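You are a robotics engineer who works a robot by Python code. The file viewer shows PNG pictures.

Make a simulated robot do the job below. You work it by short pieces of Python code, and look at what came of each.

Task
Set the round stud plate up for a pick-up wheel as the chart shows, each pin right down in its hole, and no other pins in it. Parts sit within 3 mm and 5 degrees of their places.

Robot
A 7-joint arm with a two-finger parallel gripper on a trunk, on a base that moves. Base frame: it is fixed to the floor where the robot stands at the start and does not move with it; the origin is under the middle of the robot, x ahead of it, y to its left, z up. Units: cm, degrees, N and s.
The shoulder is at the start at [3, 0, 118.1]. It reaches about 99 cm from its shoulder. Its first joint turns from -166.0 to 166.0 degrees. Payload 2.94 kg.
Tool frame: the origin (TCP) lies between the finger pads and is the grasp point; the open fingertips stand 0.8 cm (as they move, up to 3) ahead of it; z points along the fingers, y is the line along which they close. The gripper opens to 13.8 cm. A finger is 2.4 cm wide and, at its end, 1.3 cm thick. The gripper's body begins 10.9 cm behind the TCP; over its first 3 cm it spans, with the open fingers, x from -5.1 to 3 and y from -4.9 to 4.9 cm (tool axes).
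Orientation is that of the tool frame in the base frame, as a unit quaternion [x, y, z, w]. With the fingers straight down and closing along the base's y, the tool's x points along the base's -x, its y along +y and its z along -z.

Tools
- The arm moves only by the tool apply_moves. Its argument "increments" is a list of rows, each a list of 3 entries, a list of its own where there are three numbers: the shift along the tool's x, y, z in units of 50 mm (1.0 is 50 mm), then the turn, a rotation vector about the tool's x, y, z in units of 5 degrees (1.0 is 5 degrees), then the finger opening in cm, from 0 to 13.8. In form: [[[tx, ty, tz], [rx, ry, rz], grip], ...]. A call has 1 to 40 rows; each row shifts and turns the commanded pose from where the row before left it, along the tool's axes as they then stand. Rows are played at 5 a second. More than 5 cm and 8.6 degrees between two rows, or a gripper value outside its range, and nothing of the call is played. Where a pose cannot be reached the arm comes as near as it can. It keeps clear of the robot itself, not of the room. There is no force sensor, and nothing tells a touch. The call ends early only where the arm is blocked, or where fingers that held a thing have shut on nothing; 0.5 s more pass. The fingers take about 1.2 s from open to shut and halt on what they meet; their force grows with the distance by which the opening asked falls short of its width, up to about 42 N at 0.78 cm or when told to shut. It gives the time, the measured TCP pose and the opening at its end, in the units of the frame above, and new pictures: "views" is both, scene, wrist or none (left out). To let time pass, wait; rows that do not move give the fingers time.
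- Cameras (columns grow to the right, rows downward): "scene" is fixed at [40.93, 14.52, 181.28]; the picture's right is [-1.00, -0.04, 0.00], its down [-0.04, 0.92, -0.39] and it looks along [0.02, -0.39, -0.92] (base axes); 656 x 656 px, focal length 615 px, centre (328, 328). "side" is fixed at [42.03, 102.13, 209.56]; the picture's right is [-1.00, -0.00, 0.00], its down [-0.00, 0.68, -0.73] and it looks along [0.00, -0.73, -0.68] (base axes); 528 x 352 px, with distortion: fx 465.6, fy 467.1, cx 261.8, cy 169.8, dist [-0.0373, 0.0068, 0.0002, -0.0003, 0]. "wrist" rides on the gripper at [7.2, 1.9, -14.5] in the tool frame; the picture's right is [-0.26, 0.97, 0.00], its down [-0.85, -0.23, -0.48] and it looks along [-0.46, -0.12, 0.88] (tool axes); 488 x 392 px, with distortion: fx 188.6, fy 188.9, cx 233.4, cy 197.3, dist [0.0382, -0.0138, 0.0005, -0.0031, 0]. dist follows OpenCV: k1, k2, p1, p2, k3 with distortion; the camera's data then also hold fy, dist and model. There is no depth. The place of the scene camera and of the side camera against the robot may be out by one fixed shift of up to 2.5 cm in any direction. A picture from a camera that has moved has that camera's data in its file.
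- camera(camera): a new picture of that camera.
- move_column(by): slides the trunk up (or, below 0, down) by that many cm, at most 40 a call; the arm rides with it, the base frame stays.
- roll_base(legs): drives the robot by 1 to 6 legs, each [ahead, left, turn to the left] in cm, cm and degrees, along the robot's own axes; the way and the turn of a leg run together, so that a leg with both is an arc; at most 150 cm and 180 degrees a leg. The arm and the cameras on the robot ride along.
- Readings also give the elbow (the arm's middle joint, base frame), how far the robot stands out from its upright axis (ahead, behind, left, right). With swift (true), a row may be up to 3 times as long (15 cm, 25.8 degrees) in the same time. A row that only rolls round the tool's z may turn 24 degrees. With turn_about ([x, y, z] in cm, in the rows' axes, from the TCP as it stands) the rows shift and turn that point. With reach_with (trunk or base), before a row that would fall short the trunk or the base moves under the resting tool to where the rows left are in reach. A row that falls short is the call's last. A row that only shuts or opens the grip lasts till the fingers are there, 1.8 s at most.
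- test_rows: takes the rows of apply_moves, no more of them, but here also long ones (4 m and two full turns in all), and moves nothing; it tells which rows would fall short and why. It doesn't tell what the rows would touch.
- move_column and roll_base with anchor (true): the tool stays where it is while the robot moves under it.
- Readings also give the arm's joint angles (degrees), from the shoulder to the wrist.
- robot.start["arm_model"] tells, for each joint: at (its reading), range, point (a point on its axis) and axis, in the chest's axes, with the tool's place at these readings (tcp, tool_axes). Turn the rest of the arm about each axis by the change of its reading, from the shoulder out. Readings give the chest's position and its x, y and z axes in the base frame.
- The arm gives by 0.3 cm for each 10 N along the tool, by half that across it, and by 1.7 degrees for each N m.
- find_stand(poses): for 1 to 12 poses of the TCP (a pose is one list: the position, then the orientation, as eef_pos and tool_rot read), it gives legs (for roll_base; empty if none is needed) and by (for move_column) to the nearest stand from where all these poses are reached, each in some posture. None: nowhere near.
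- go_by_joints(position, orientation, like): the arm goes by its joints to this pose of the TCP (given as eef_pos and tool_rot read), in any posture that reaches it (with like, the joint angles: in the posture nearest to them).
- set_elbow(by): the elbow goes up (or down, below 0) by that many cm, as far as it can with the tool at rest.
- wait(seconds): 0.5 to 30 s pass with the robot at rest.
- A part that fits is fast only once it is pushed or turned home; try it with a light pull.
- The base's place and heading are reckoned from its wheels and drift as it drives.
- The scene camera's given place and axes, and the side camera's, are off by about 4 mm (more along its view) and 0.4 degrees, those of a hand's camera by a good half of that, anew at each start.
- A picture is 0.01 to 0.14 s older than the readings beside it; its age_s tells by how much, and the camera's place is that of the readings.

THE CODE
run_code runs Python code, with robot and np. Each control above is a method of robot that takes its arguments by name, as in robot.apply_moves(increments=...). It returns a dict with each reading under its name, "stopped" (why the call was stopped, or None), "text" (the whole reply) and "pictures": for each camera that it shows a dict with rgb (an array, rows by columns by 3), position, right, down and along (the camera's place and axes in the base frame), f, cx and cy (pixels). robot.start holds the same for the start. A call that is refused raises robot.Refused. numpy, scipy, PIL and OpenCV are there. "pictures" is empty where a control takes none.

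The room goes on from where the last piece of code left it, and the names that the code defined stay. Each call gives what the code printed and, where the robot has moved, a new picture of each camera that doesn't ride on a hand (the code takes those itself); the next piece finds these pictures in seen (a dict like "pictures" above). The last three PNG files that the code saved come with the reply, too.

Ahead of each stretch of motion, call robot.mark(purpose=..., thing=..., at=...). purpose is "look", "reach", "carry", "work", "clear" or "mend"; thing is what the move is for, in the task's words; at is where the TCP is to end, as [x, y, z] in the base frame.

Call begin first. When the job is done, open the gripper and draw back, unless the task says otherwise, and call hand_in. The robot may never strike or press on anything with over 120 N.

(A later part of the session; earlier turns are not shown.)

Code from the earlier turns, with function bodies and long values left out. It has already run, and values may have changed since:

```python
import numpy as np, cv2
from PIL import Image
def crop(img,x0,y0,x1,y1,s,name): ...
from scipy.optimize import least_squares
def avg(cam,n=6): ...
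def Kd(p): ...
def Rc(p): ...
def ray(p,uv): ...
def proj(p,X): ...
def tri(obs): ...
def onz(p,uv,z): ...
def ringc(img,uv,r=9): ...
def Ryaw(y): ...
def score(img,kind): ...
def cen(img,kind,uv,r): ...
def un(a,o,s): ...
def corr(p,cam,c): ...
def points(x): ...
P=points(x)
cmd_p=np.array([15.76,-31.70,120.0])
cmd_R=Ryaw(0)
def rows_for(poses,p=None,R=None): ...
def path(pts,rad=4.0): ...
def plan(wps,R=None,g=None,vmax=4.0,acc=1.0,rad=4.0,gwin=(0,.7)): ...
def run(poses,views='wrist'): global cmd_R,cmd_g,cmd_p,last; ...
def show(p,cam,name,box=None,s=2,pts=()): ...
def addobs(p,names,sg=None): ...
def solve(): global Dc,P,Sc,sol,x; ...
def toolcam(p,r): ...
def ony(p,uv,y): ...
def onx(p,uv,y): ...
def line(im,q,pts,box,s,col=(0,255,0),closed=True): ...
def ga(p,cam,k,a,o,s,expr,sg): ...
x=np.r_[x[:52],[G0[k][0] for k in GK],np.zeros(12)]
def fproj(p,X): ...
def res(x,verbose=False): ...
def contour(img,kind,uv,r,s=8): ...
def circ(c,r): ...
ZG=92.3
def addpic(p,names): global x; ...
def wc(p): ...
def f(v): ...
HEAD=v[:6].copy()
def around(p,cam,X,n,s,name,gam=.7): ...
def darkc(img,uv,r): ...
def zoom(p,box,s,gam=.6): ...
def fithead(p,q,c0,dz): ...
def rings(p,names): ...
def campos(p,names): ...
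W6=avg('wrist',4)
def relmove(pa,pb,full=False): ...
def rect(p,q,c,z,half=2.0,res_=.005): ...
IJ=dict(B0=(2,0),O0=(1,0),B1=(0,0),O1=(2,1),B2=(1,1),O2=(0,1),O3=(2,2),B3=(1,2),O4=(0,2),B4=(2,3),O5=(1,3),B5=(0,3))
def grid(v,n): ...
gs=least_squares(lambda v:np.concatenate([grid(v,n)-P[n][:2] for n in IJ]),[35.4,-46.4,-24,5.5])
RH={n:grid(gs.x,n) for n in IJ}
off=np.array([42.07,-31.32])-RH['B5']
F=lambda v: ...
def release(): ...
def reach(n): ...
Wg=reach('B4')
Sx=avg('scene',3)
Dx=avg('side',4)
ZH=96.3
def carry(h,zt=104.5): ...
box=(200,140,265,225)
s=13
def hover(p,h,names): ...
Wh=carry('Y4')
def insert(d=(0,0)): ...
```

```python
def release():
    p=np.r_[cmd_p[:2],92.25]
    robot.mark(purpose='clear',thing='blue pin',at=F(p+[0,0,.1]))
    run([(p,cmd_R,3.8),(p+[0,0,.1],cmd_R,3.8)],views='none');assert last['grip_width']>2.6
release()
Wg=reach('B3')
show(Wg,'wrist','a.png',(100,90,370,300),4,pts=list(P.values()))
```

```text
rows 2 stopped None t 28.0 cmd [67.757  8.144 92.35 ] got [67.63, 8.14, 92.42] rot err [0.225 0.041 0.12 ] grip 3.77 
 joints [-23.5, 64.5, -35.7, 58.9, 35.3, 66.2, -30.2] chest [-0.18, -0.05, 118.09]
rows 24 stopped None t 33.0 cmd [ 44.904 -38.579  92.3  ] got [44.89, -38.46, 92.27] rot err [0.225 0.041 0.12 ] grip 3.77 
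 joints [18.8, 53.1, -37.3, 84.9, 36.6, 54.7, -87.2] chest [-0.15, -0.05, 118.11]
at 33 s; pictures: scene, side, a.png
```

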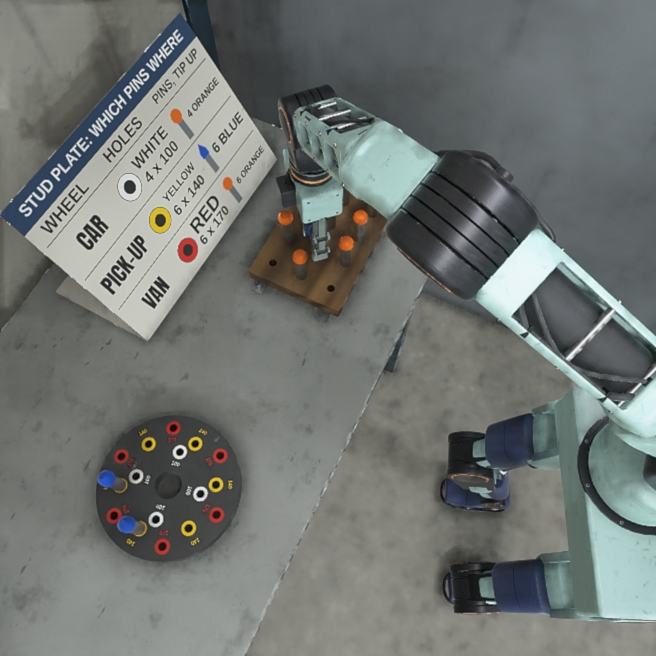

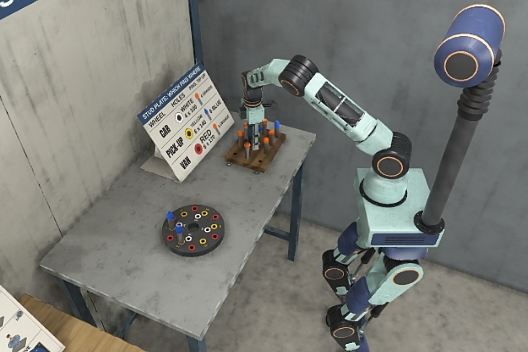

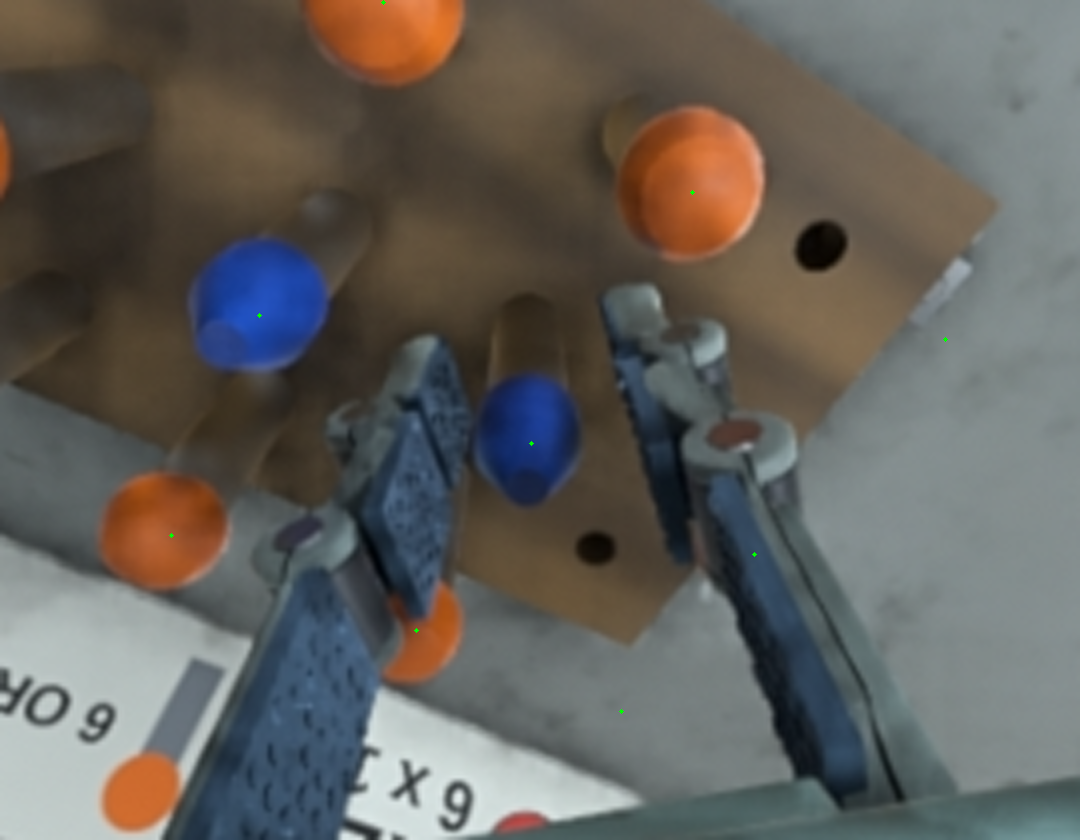

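```python
Wh=carry('Y0',105.5);hover(Wh,'Y0',['Y1','R0','Y3','R3'])
```

```text
rows 1 stopped None t 34.0 cmd [ 44.904 -38.579  92.3  ] got [44.89, -38.47, 92.28] rot err [0.225 0.041 0.12 ] grip 1.84 
 joints [18.8, 53.1, -37.3, 84.9, 36.6, 54.7, -87.2] chest [-0.16, -0.05, 118.11]
rows 21 stopped None t 38.6 cmd [68.369 -3.973 96.3  ] got [68.21, -3.93, 96.22] rot err [0.225 0.041 0.12 ] grip 1.84 
 joints [-13.2, 62.3, -37.5, 56.9, 35.1, 70.6, -40.2] chest [-0.15, -0.05, 118.14]
cam fix [ 0.062 -0.042  0.066] cam in tool [  6.928   1.898 -14.259]
{'Y1': array([-0.003, -0.033]), 'R0': array([-0.001, -0.031]), 'Y3': array([0.081, 0.038]), 'R3': array([-0.082,  0.027])}
at 39 s; pictures: scene, side, b.png, a.png
```

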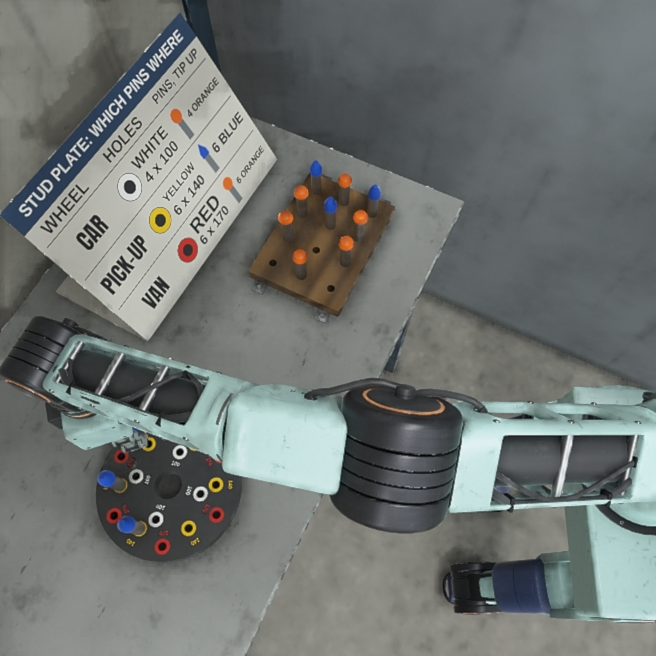

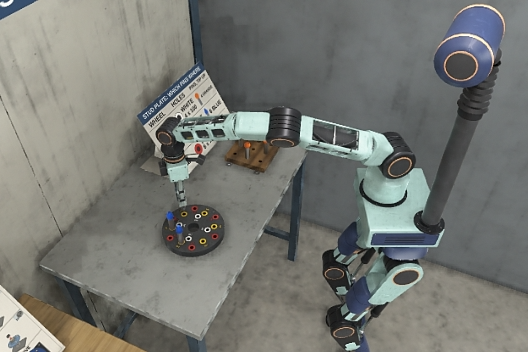

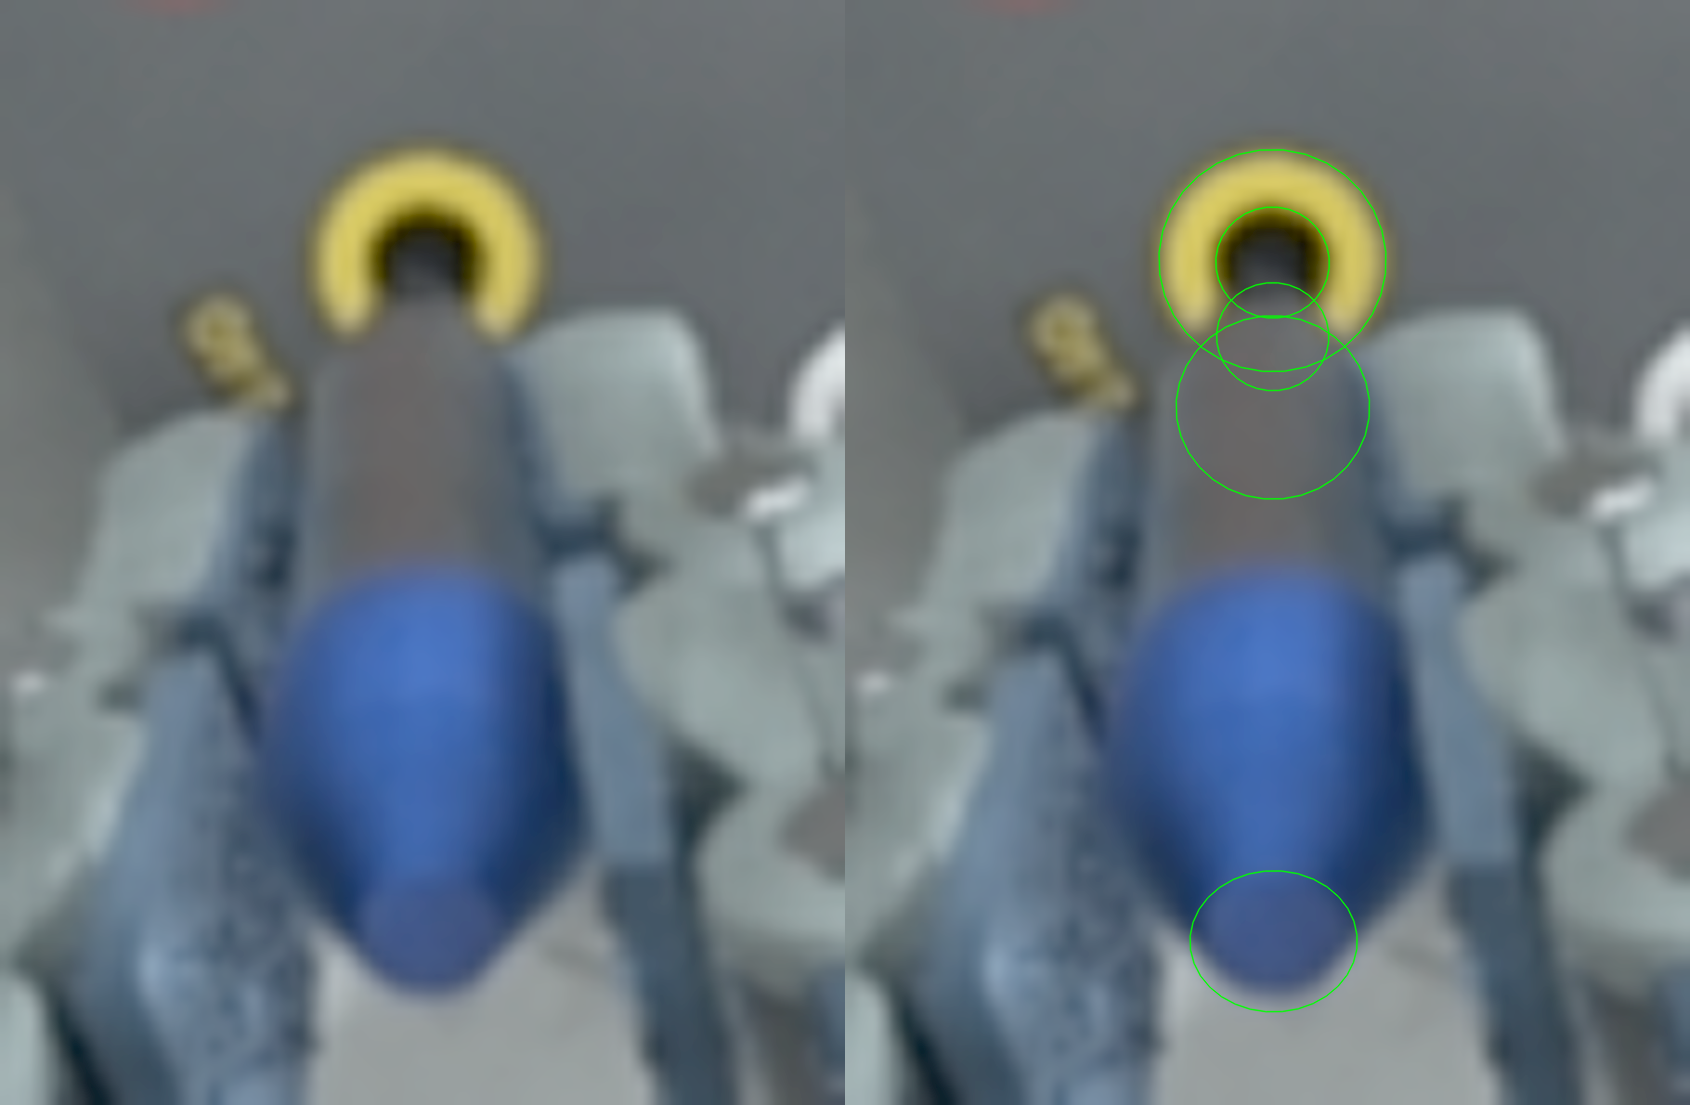

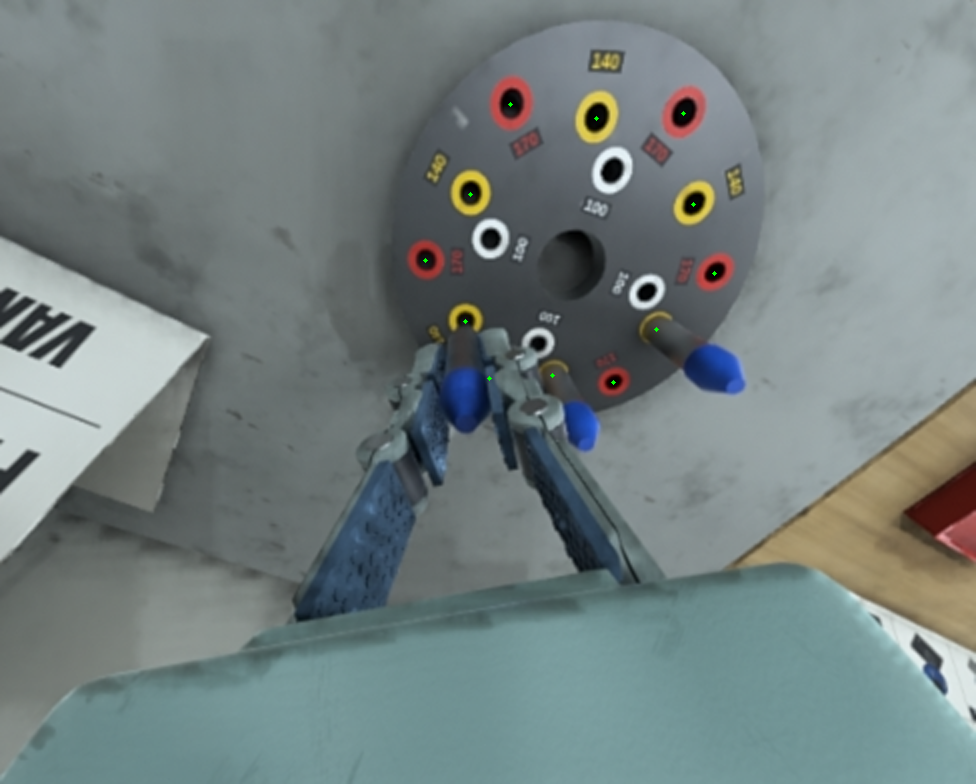

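```python
Wi=insert((.12,.04))
```

```text
rows 8 stopped None t 40.6 cmd [68.489 -3.933 91.8  ] got [68.39, -3.86, 92.29] rot err [0.318 0.174 0.12 ] grip 1.84 
 joints [-12.4, 65.6, -35.8, 56.7, 35.6, 67.3, -40.4] chest [-0.06, 0.16, 118.13]
at 41 s; pictures: scene, side, c.png
```

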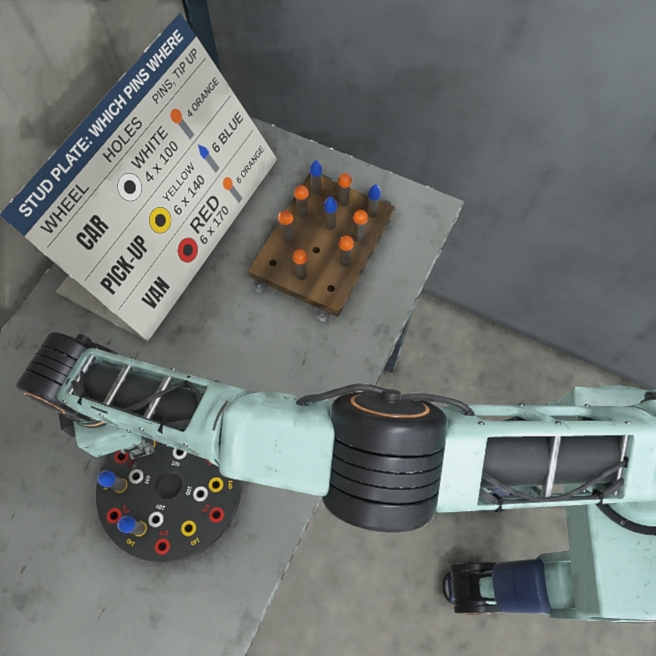

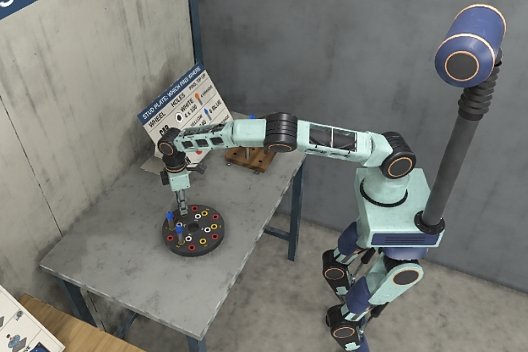

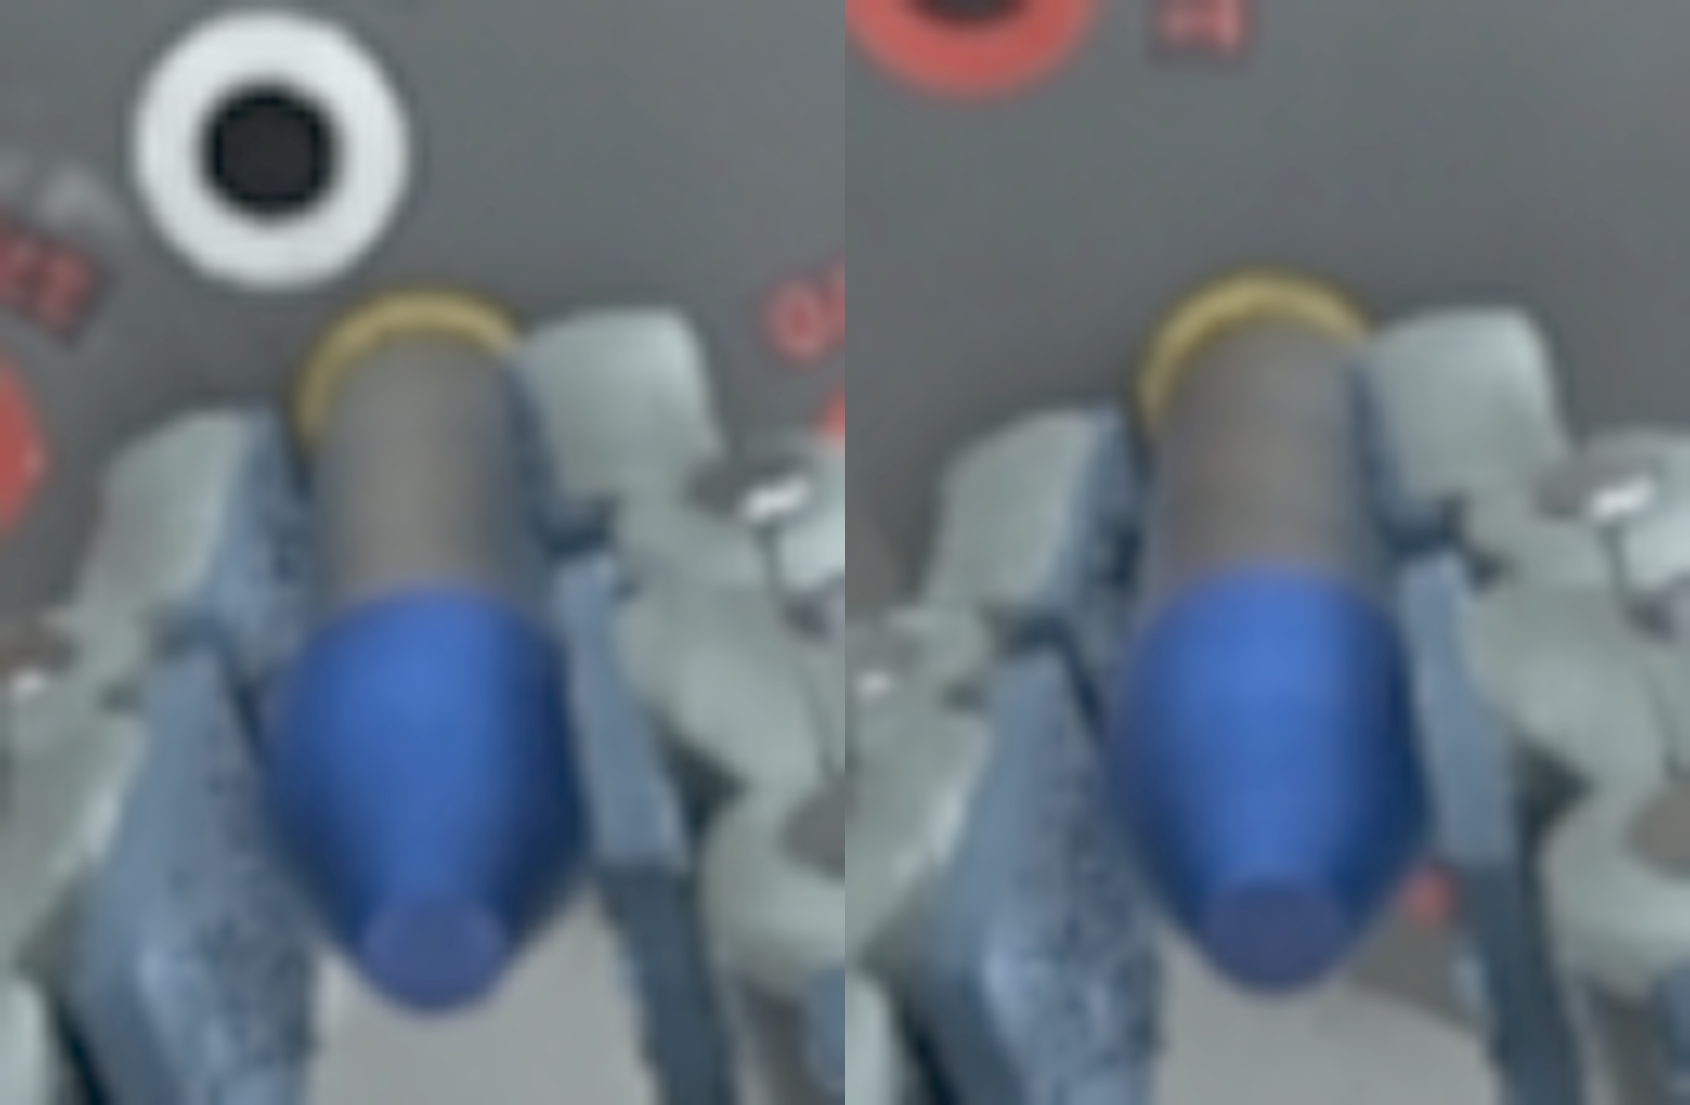

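```python
release()
off=off+[-.04,-.03]
Wg=reach('B2')
show(Wg,'wrist','a.png',(100,90,370,300),4,pts=list(P.values()))
```

```text
rows 2 stopped None t 41.3 cmd [68.489 -3.933 92.35 ] got [68.54, -3.85, 92.37] rot err [-0.246  0.072  0.007] grip 3.77 
 joints [-12.7, 65.5, -36.0, 56.8, 35.3, 67.1, -40.1] chest [0.04, -0.01, 118.16]
rows 23 stopped None t 46.1 cmd [ 42.652 -43.656  92.3  ] got [42.75, -43.64, 92.12] rot err [-0.092 -0.133  0.12 ] grip 3.77 
 joints [25.0, 55.9, -37.7, 79.5, 37.2, 57.2, -91.3] chest [0.07, -0.01, 118.17]
at 46 s; pictures: scene, side, a.png
```

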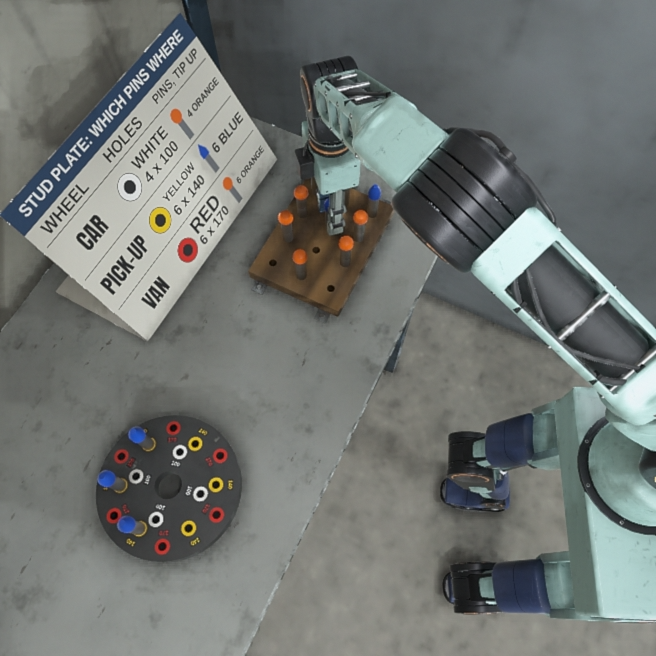

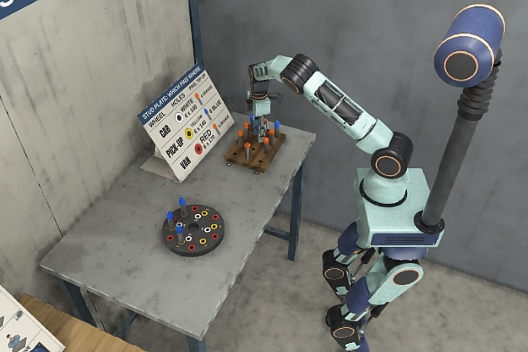

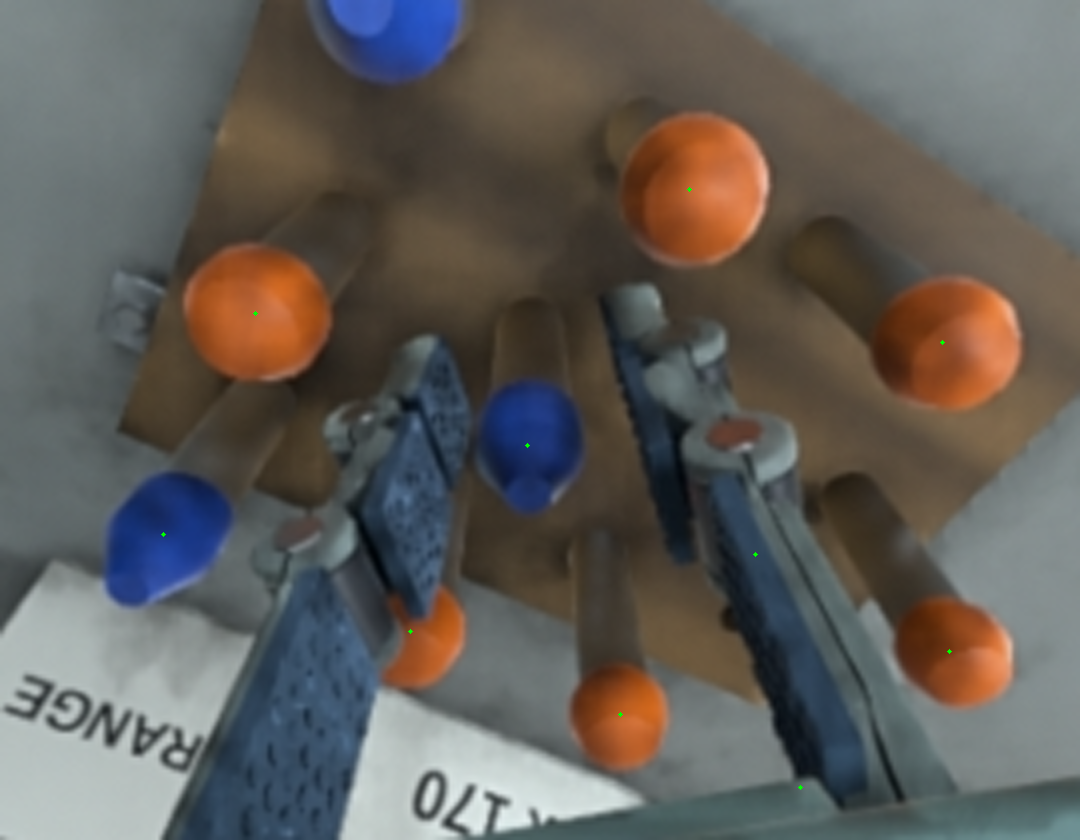

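```python
Wh=carry('Y3',105.5);hover(Wh,'Y3',['Y1','R0','Y2','R2'])
```

```text
rows 1 stopped None t 47.1 cmd [ 42.652 -43.656  92.3  ] got [42.76, -43.65, 92.14] rot err [-0.092 -0.133  0.12 ] grip 1.83 
 joints [25.0, 55.9, -37.7, 79.5, 37.1, 57.2, -91.3] chest [0.06, -0.01, 118.17]
rows 24 stopped None t 52.4 cmd [60.762  7.791 96.3  ] got [60.77, 7.81, 96.13] rot err [-0.092 -0.133  0.12 ] grip 1.83 
 joints [-30.5, 50.7, -37.1, 80.9, 32.9, 59.4, -33.9] chest [0.07, 0.02, 118.01]
cam fix [ 0.048 -0.182 -0.009] cam in tool [  6.968   1.897 -14.295]
{'Y1': array([-0.064,  0.173]), 'R0': array([ 0.112, -0.053]), 'Y2': array([-0.068,  0.052]), 'R2': array([ 0.028, -0.166])}
at 52 s; pictures: scene, side, b.png, a.png
```

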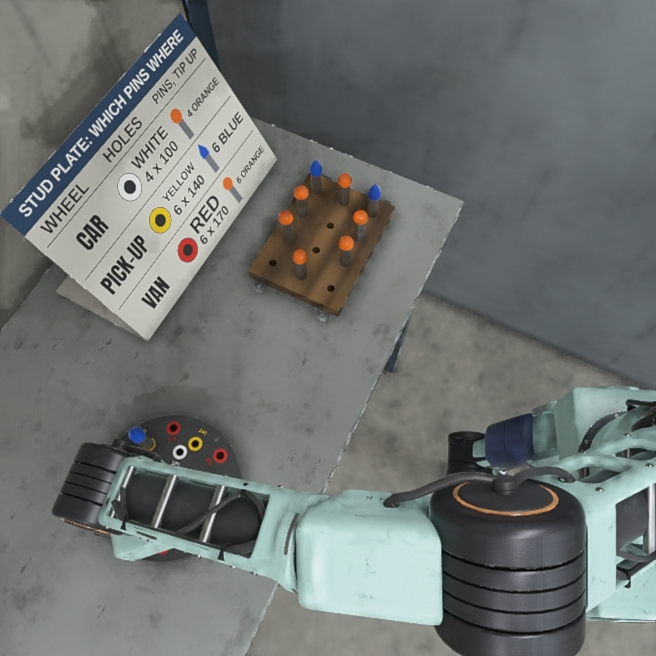

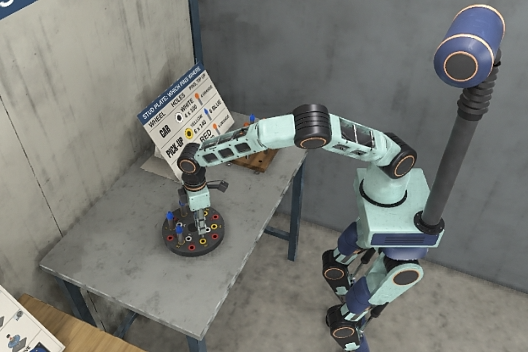

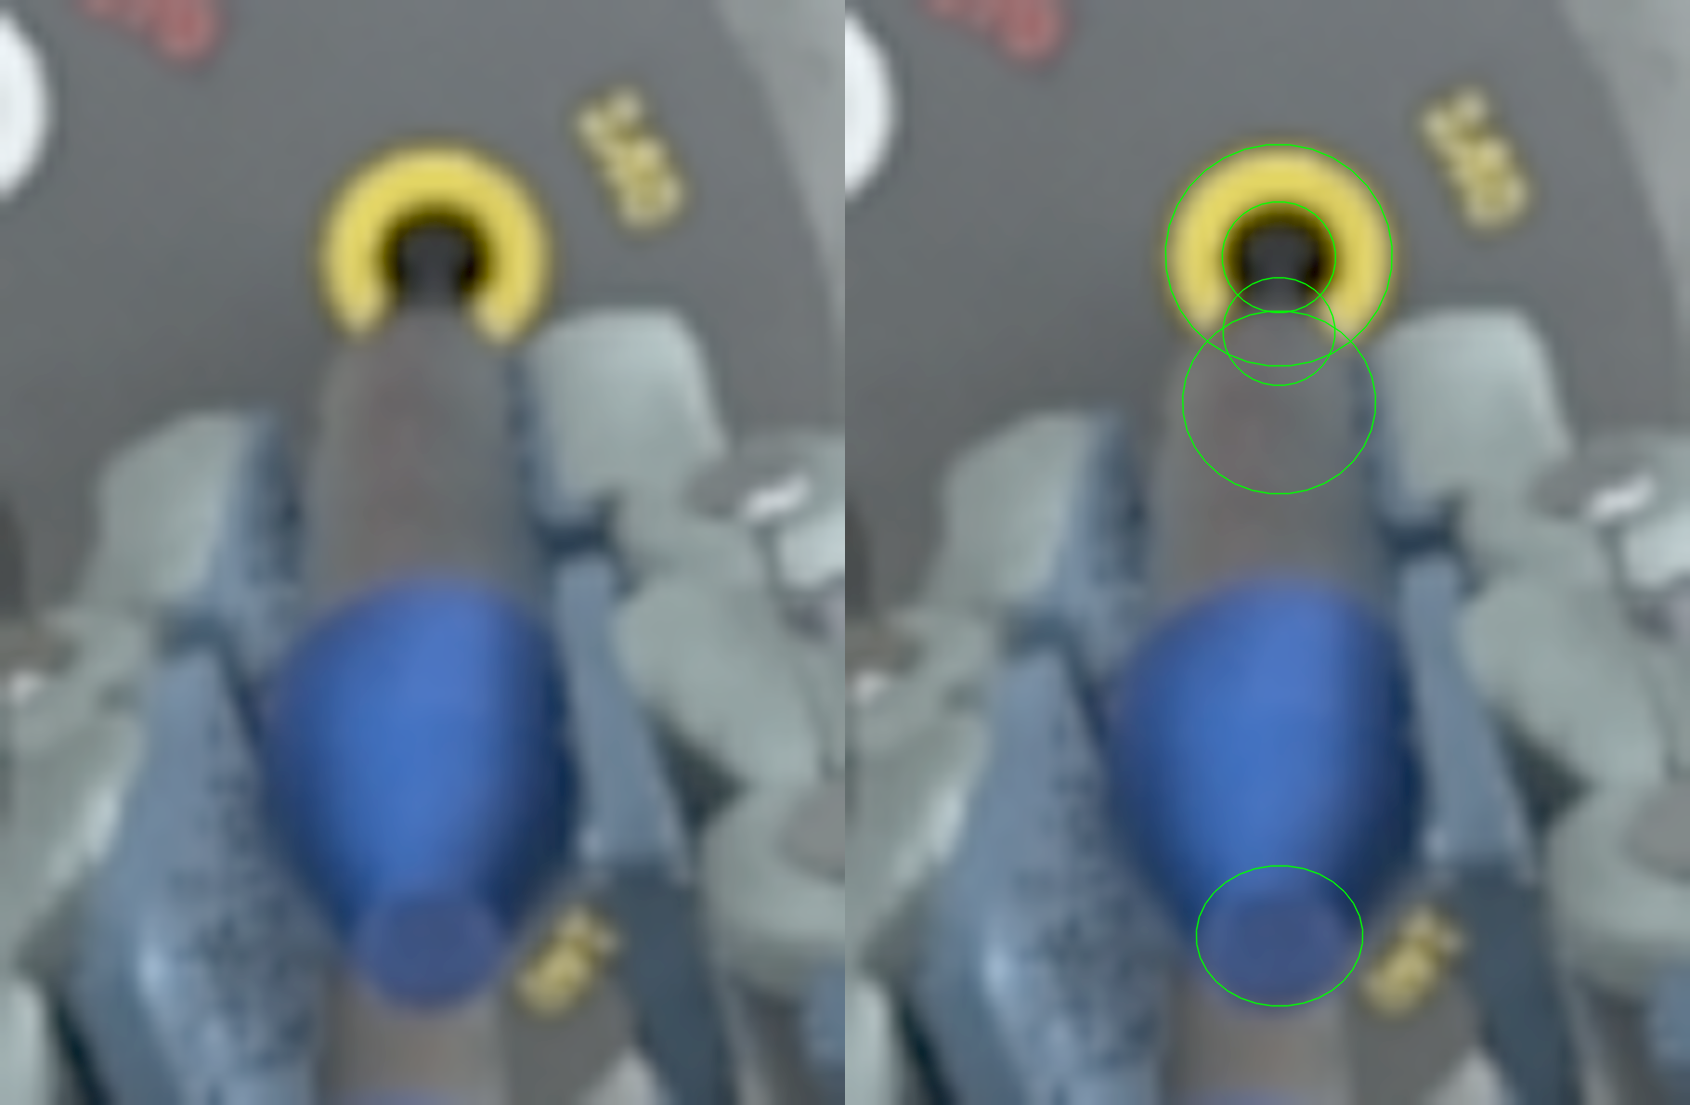

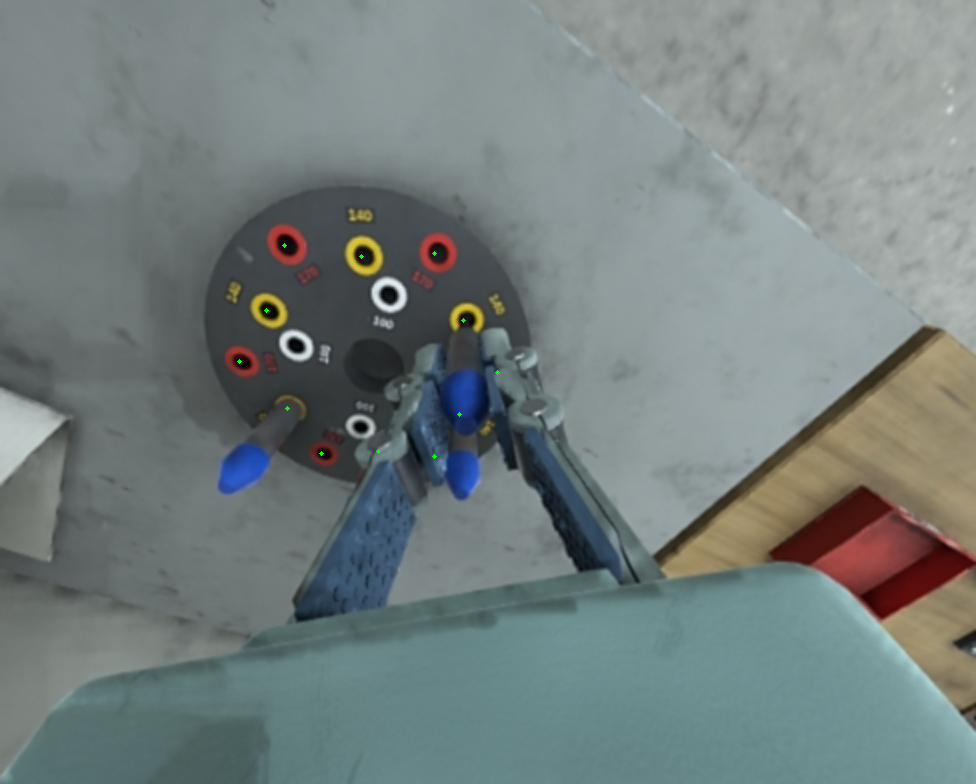

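```python
Wi=insert((.02,.03))
```

```text
rows 8 stopped None t 54.1 cmd [60.782  7.821 91.8  ] got [60.72, 7.72, 92.2] rot err [0.   0.   0.12] grip 1.83 
 joints [-29.9, 54.7, -36.2, 81.1, 35.7, 56.0, -35.6] chest [-0.05, -0.04, 118.05]
at 54 s; pictures: scene, side, c.png
```

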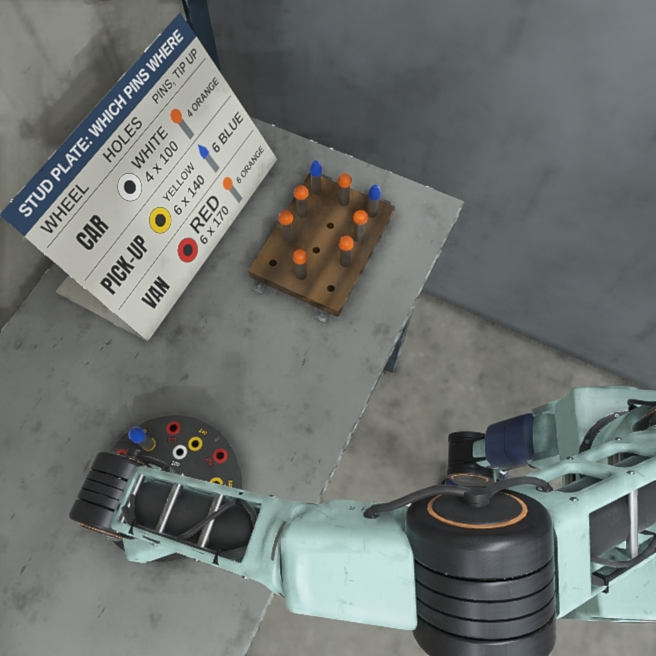

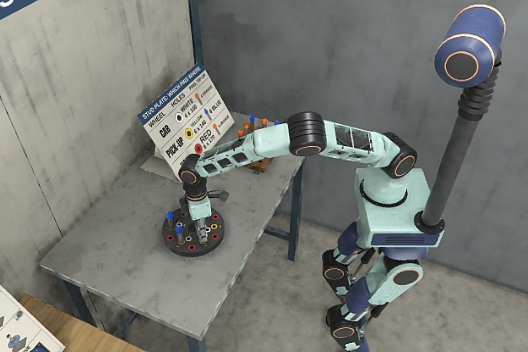

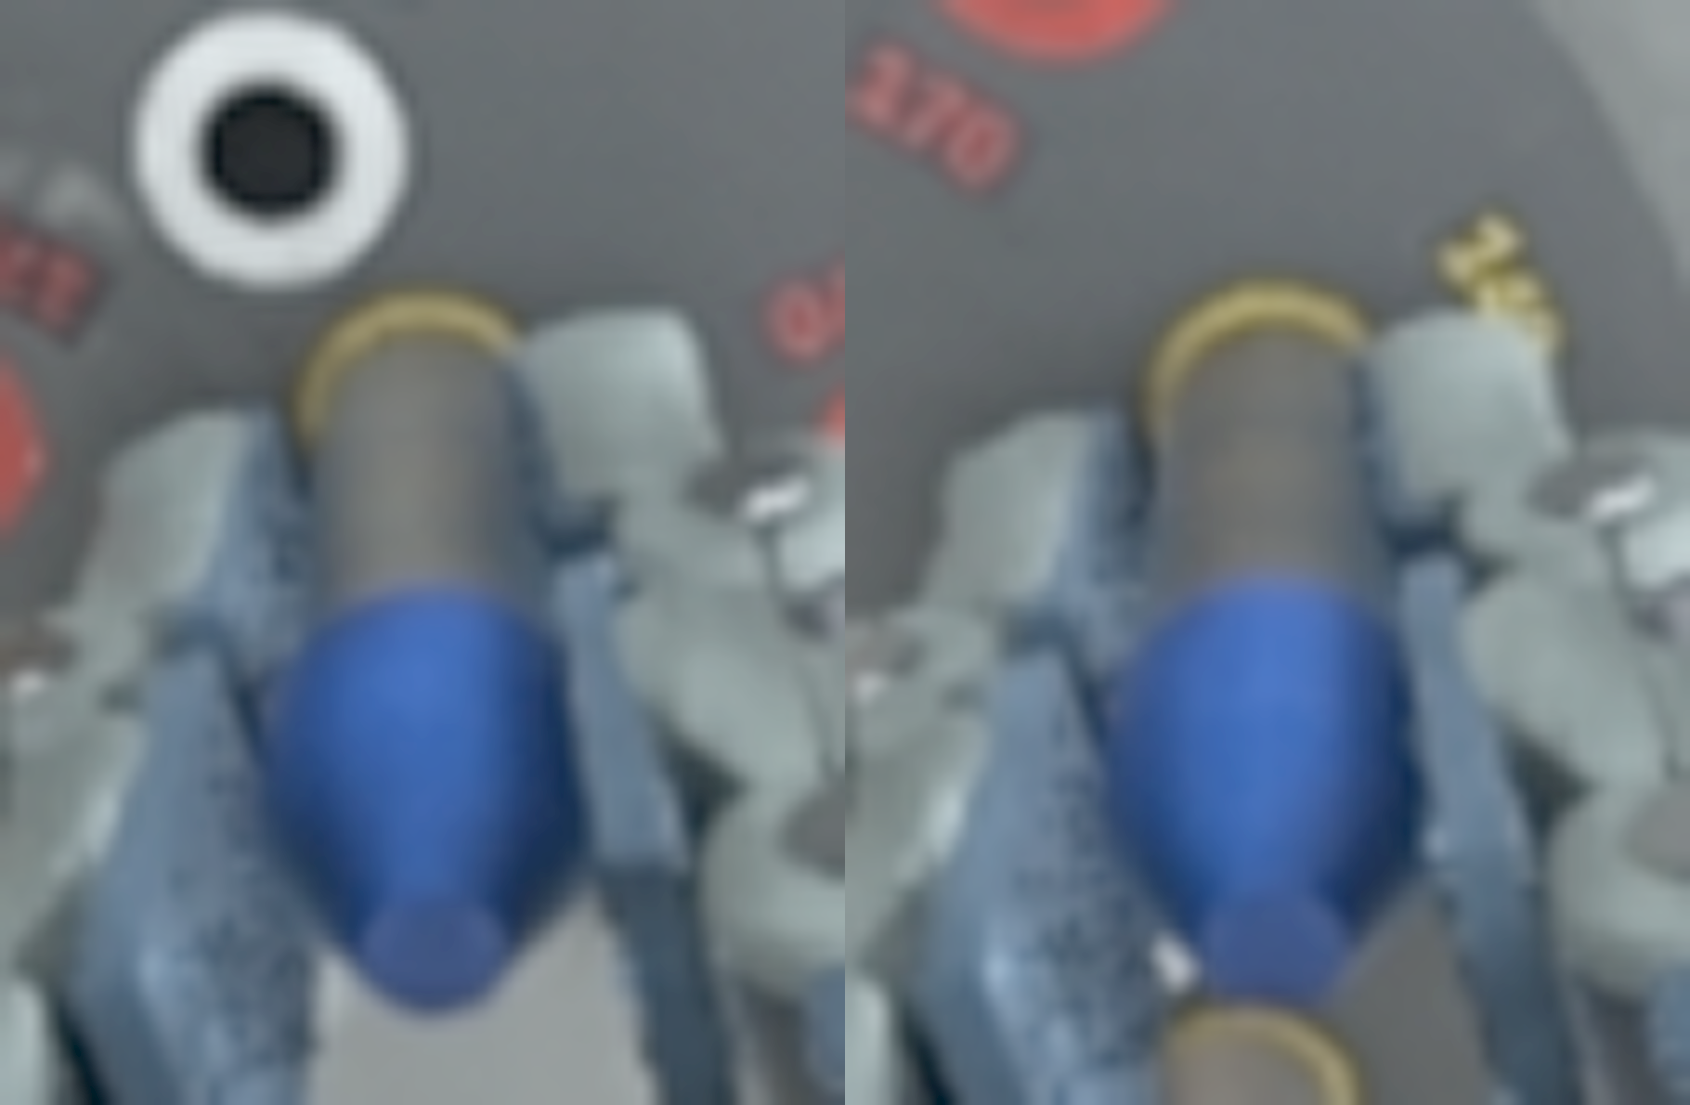

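```python
release()
Wg=reach('B0')
show(Wg,'wrist','a.png',(100,90,370,300),4,pts=list(P.values()))
```

```text
rows 2 stopped None t 54.8 cmd [60.782  7.821 92.35 ] got [60.68, 7.8, 92.29] rot err [0.092 0.133 0.12 ] grip 3.73 
 joints [-29.9, 54.4, -36.2, 81.2, 35.6, 56.0, -35.5] chest [0.05, -0.08, 118.03]
rows 26 stopped None t 60.3 cmd [ 45.486 -50.915  92.3  ] got [45.49, -50.98, 92.23] rot err [0.092 0.133 0.12 ] grip 3.73 
 joints [34.5, 67.2, -37.4, 53.8, 36.9, 69.0, -86.8] chest [0.08, -0.08, 118.05]
at 60 s; pictures: scene, side, a.png
```

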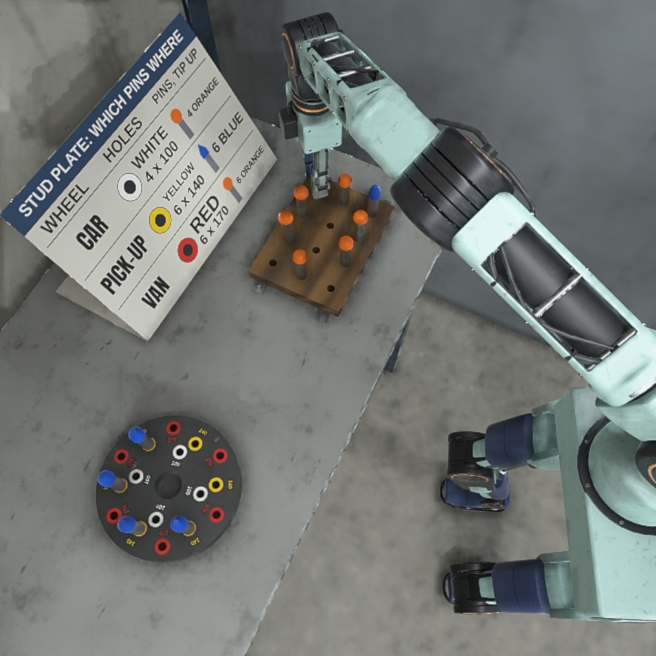

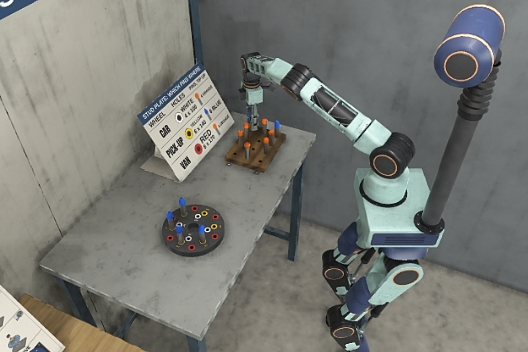

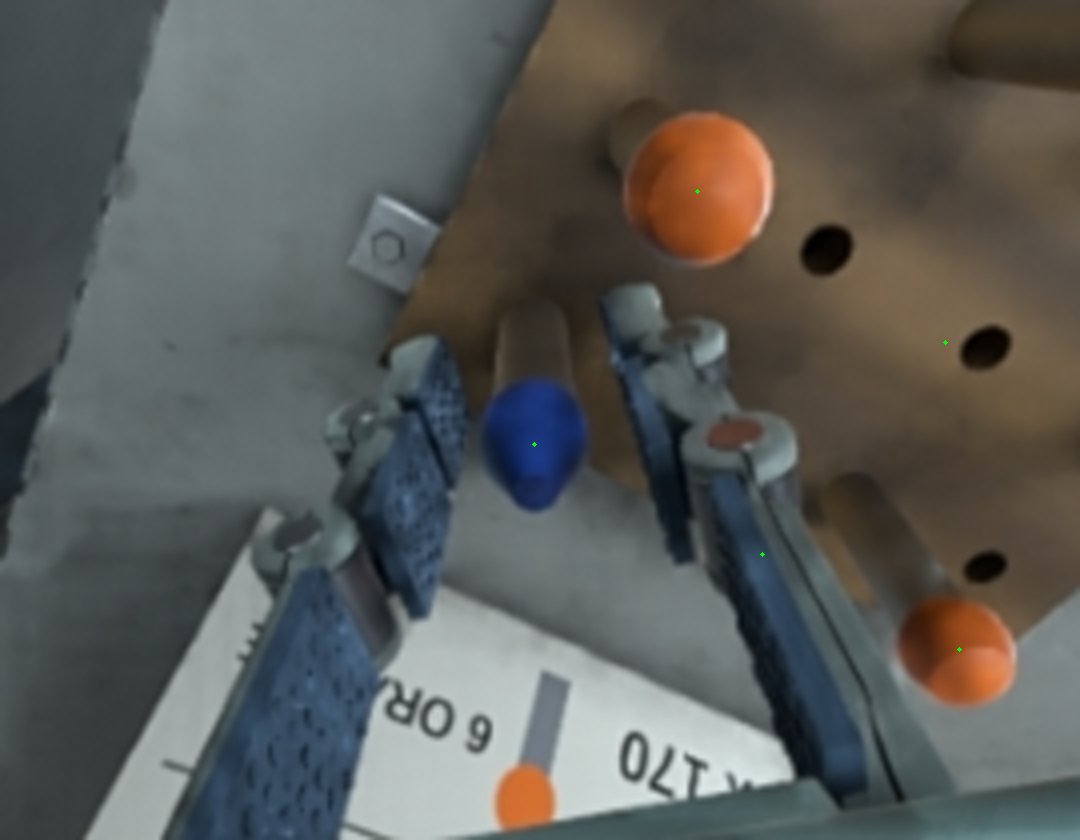

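```python
Wh=carry('Y1',105.5);hover(Wh,'Y1',['R1','Y2','R2'])
```

```text
rows 1 stopped None t 61.3 cmd [ 45.486 -50.915  92.3  ] got [45.5, -50.97, 92.24] rot err [0.092 0.133 0.12 ] grip 1.84 
 joints [34.5, 67.1, -37.4, 53.8, 36.9, 68.9, -86.8] chest [0.08, -0.08, 118.05]
rows 23 stopped None t 66.3 cmd [61.373 -4.326 96.3  ] got [61.49, -4.38, 96.13] rot err [0.092 0.133 0.12 ] grip 1.84 
 joints [-19.0, 51.7, -38.5, 79.9, 34.4, 60.4, -46.5] chest [0.08, -0.08, 117.99]
cam fix [0.026 0.071 0.042] cam in tool [  6.901   1.829 -14.216]
{'R1': array([ 0.048, -0.222]), 'Y2': array([-0.071,  0.122]), 'R2': array([0.023, 0.103])}
at 66 s; pictures: scene, side, b.png, a.png
```

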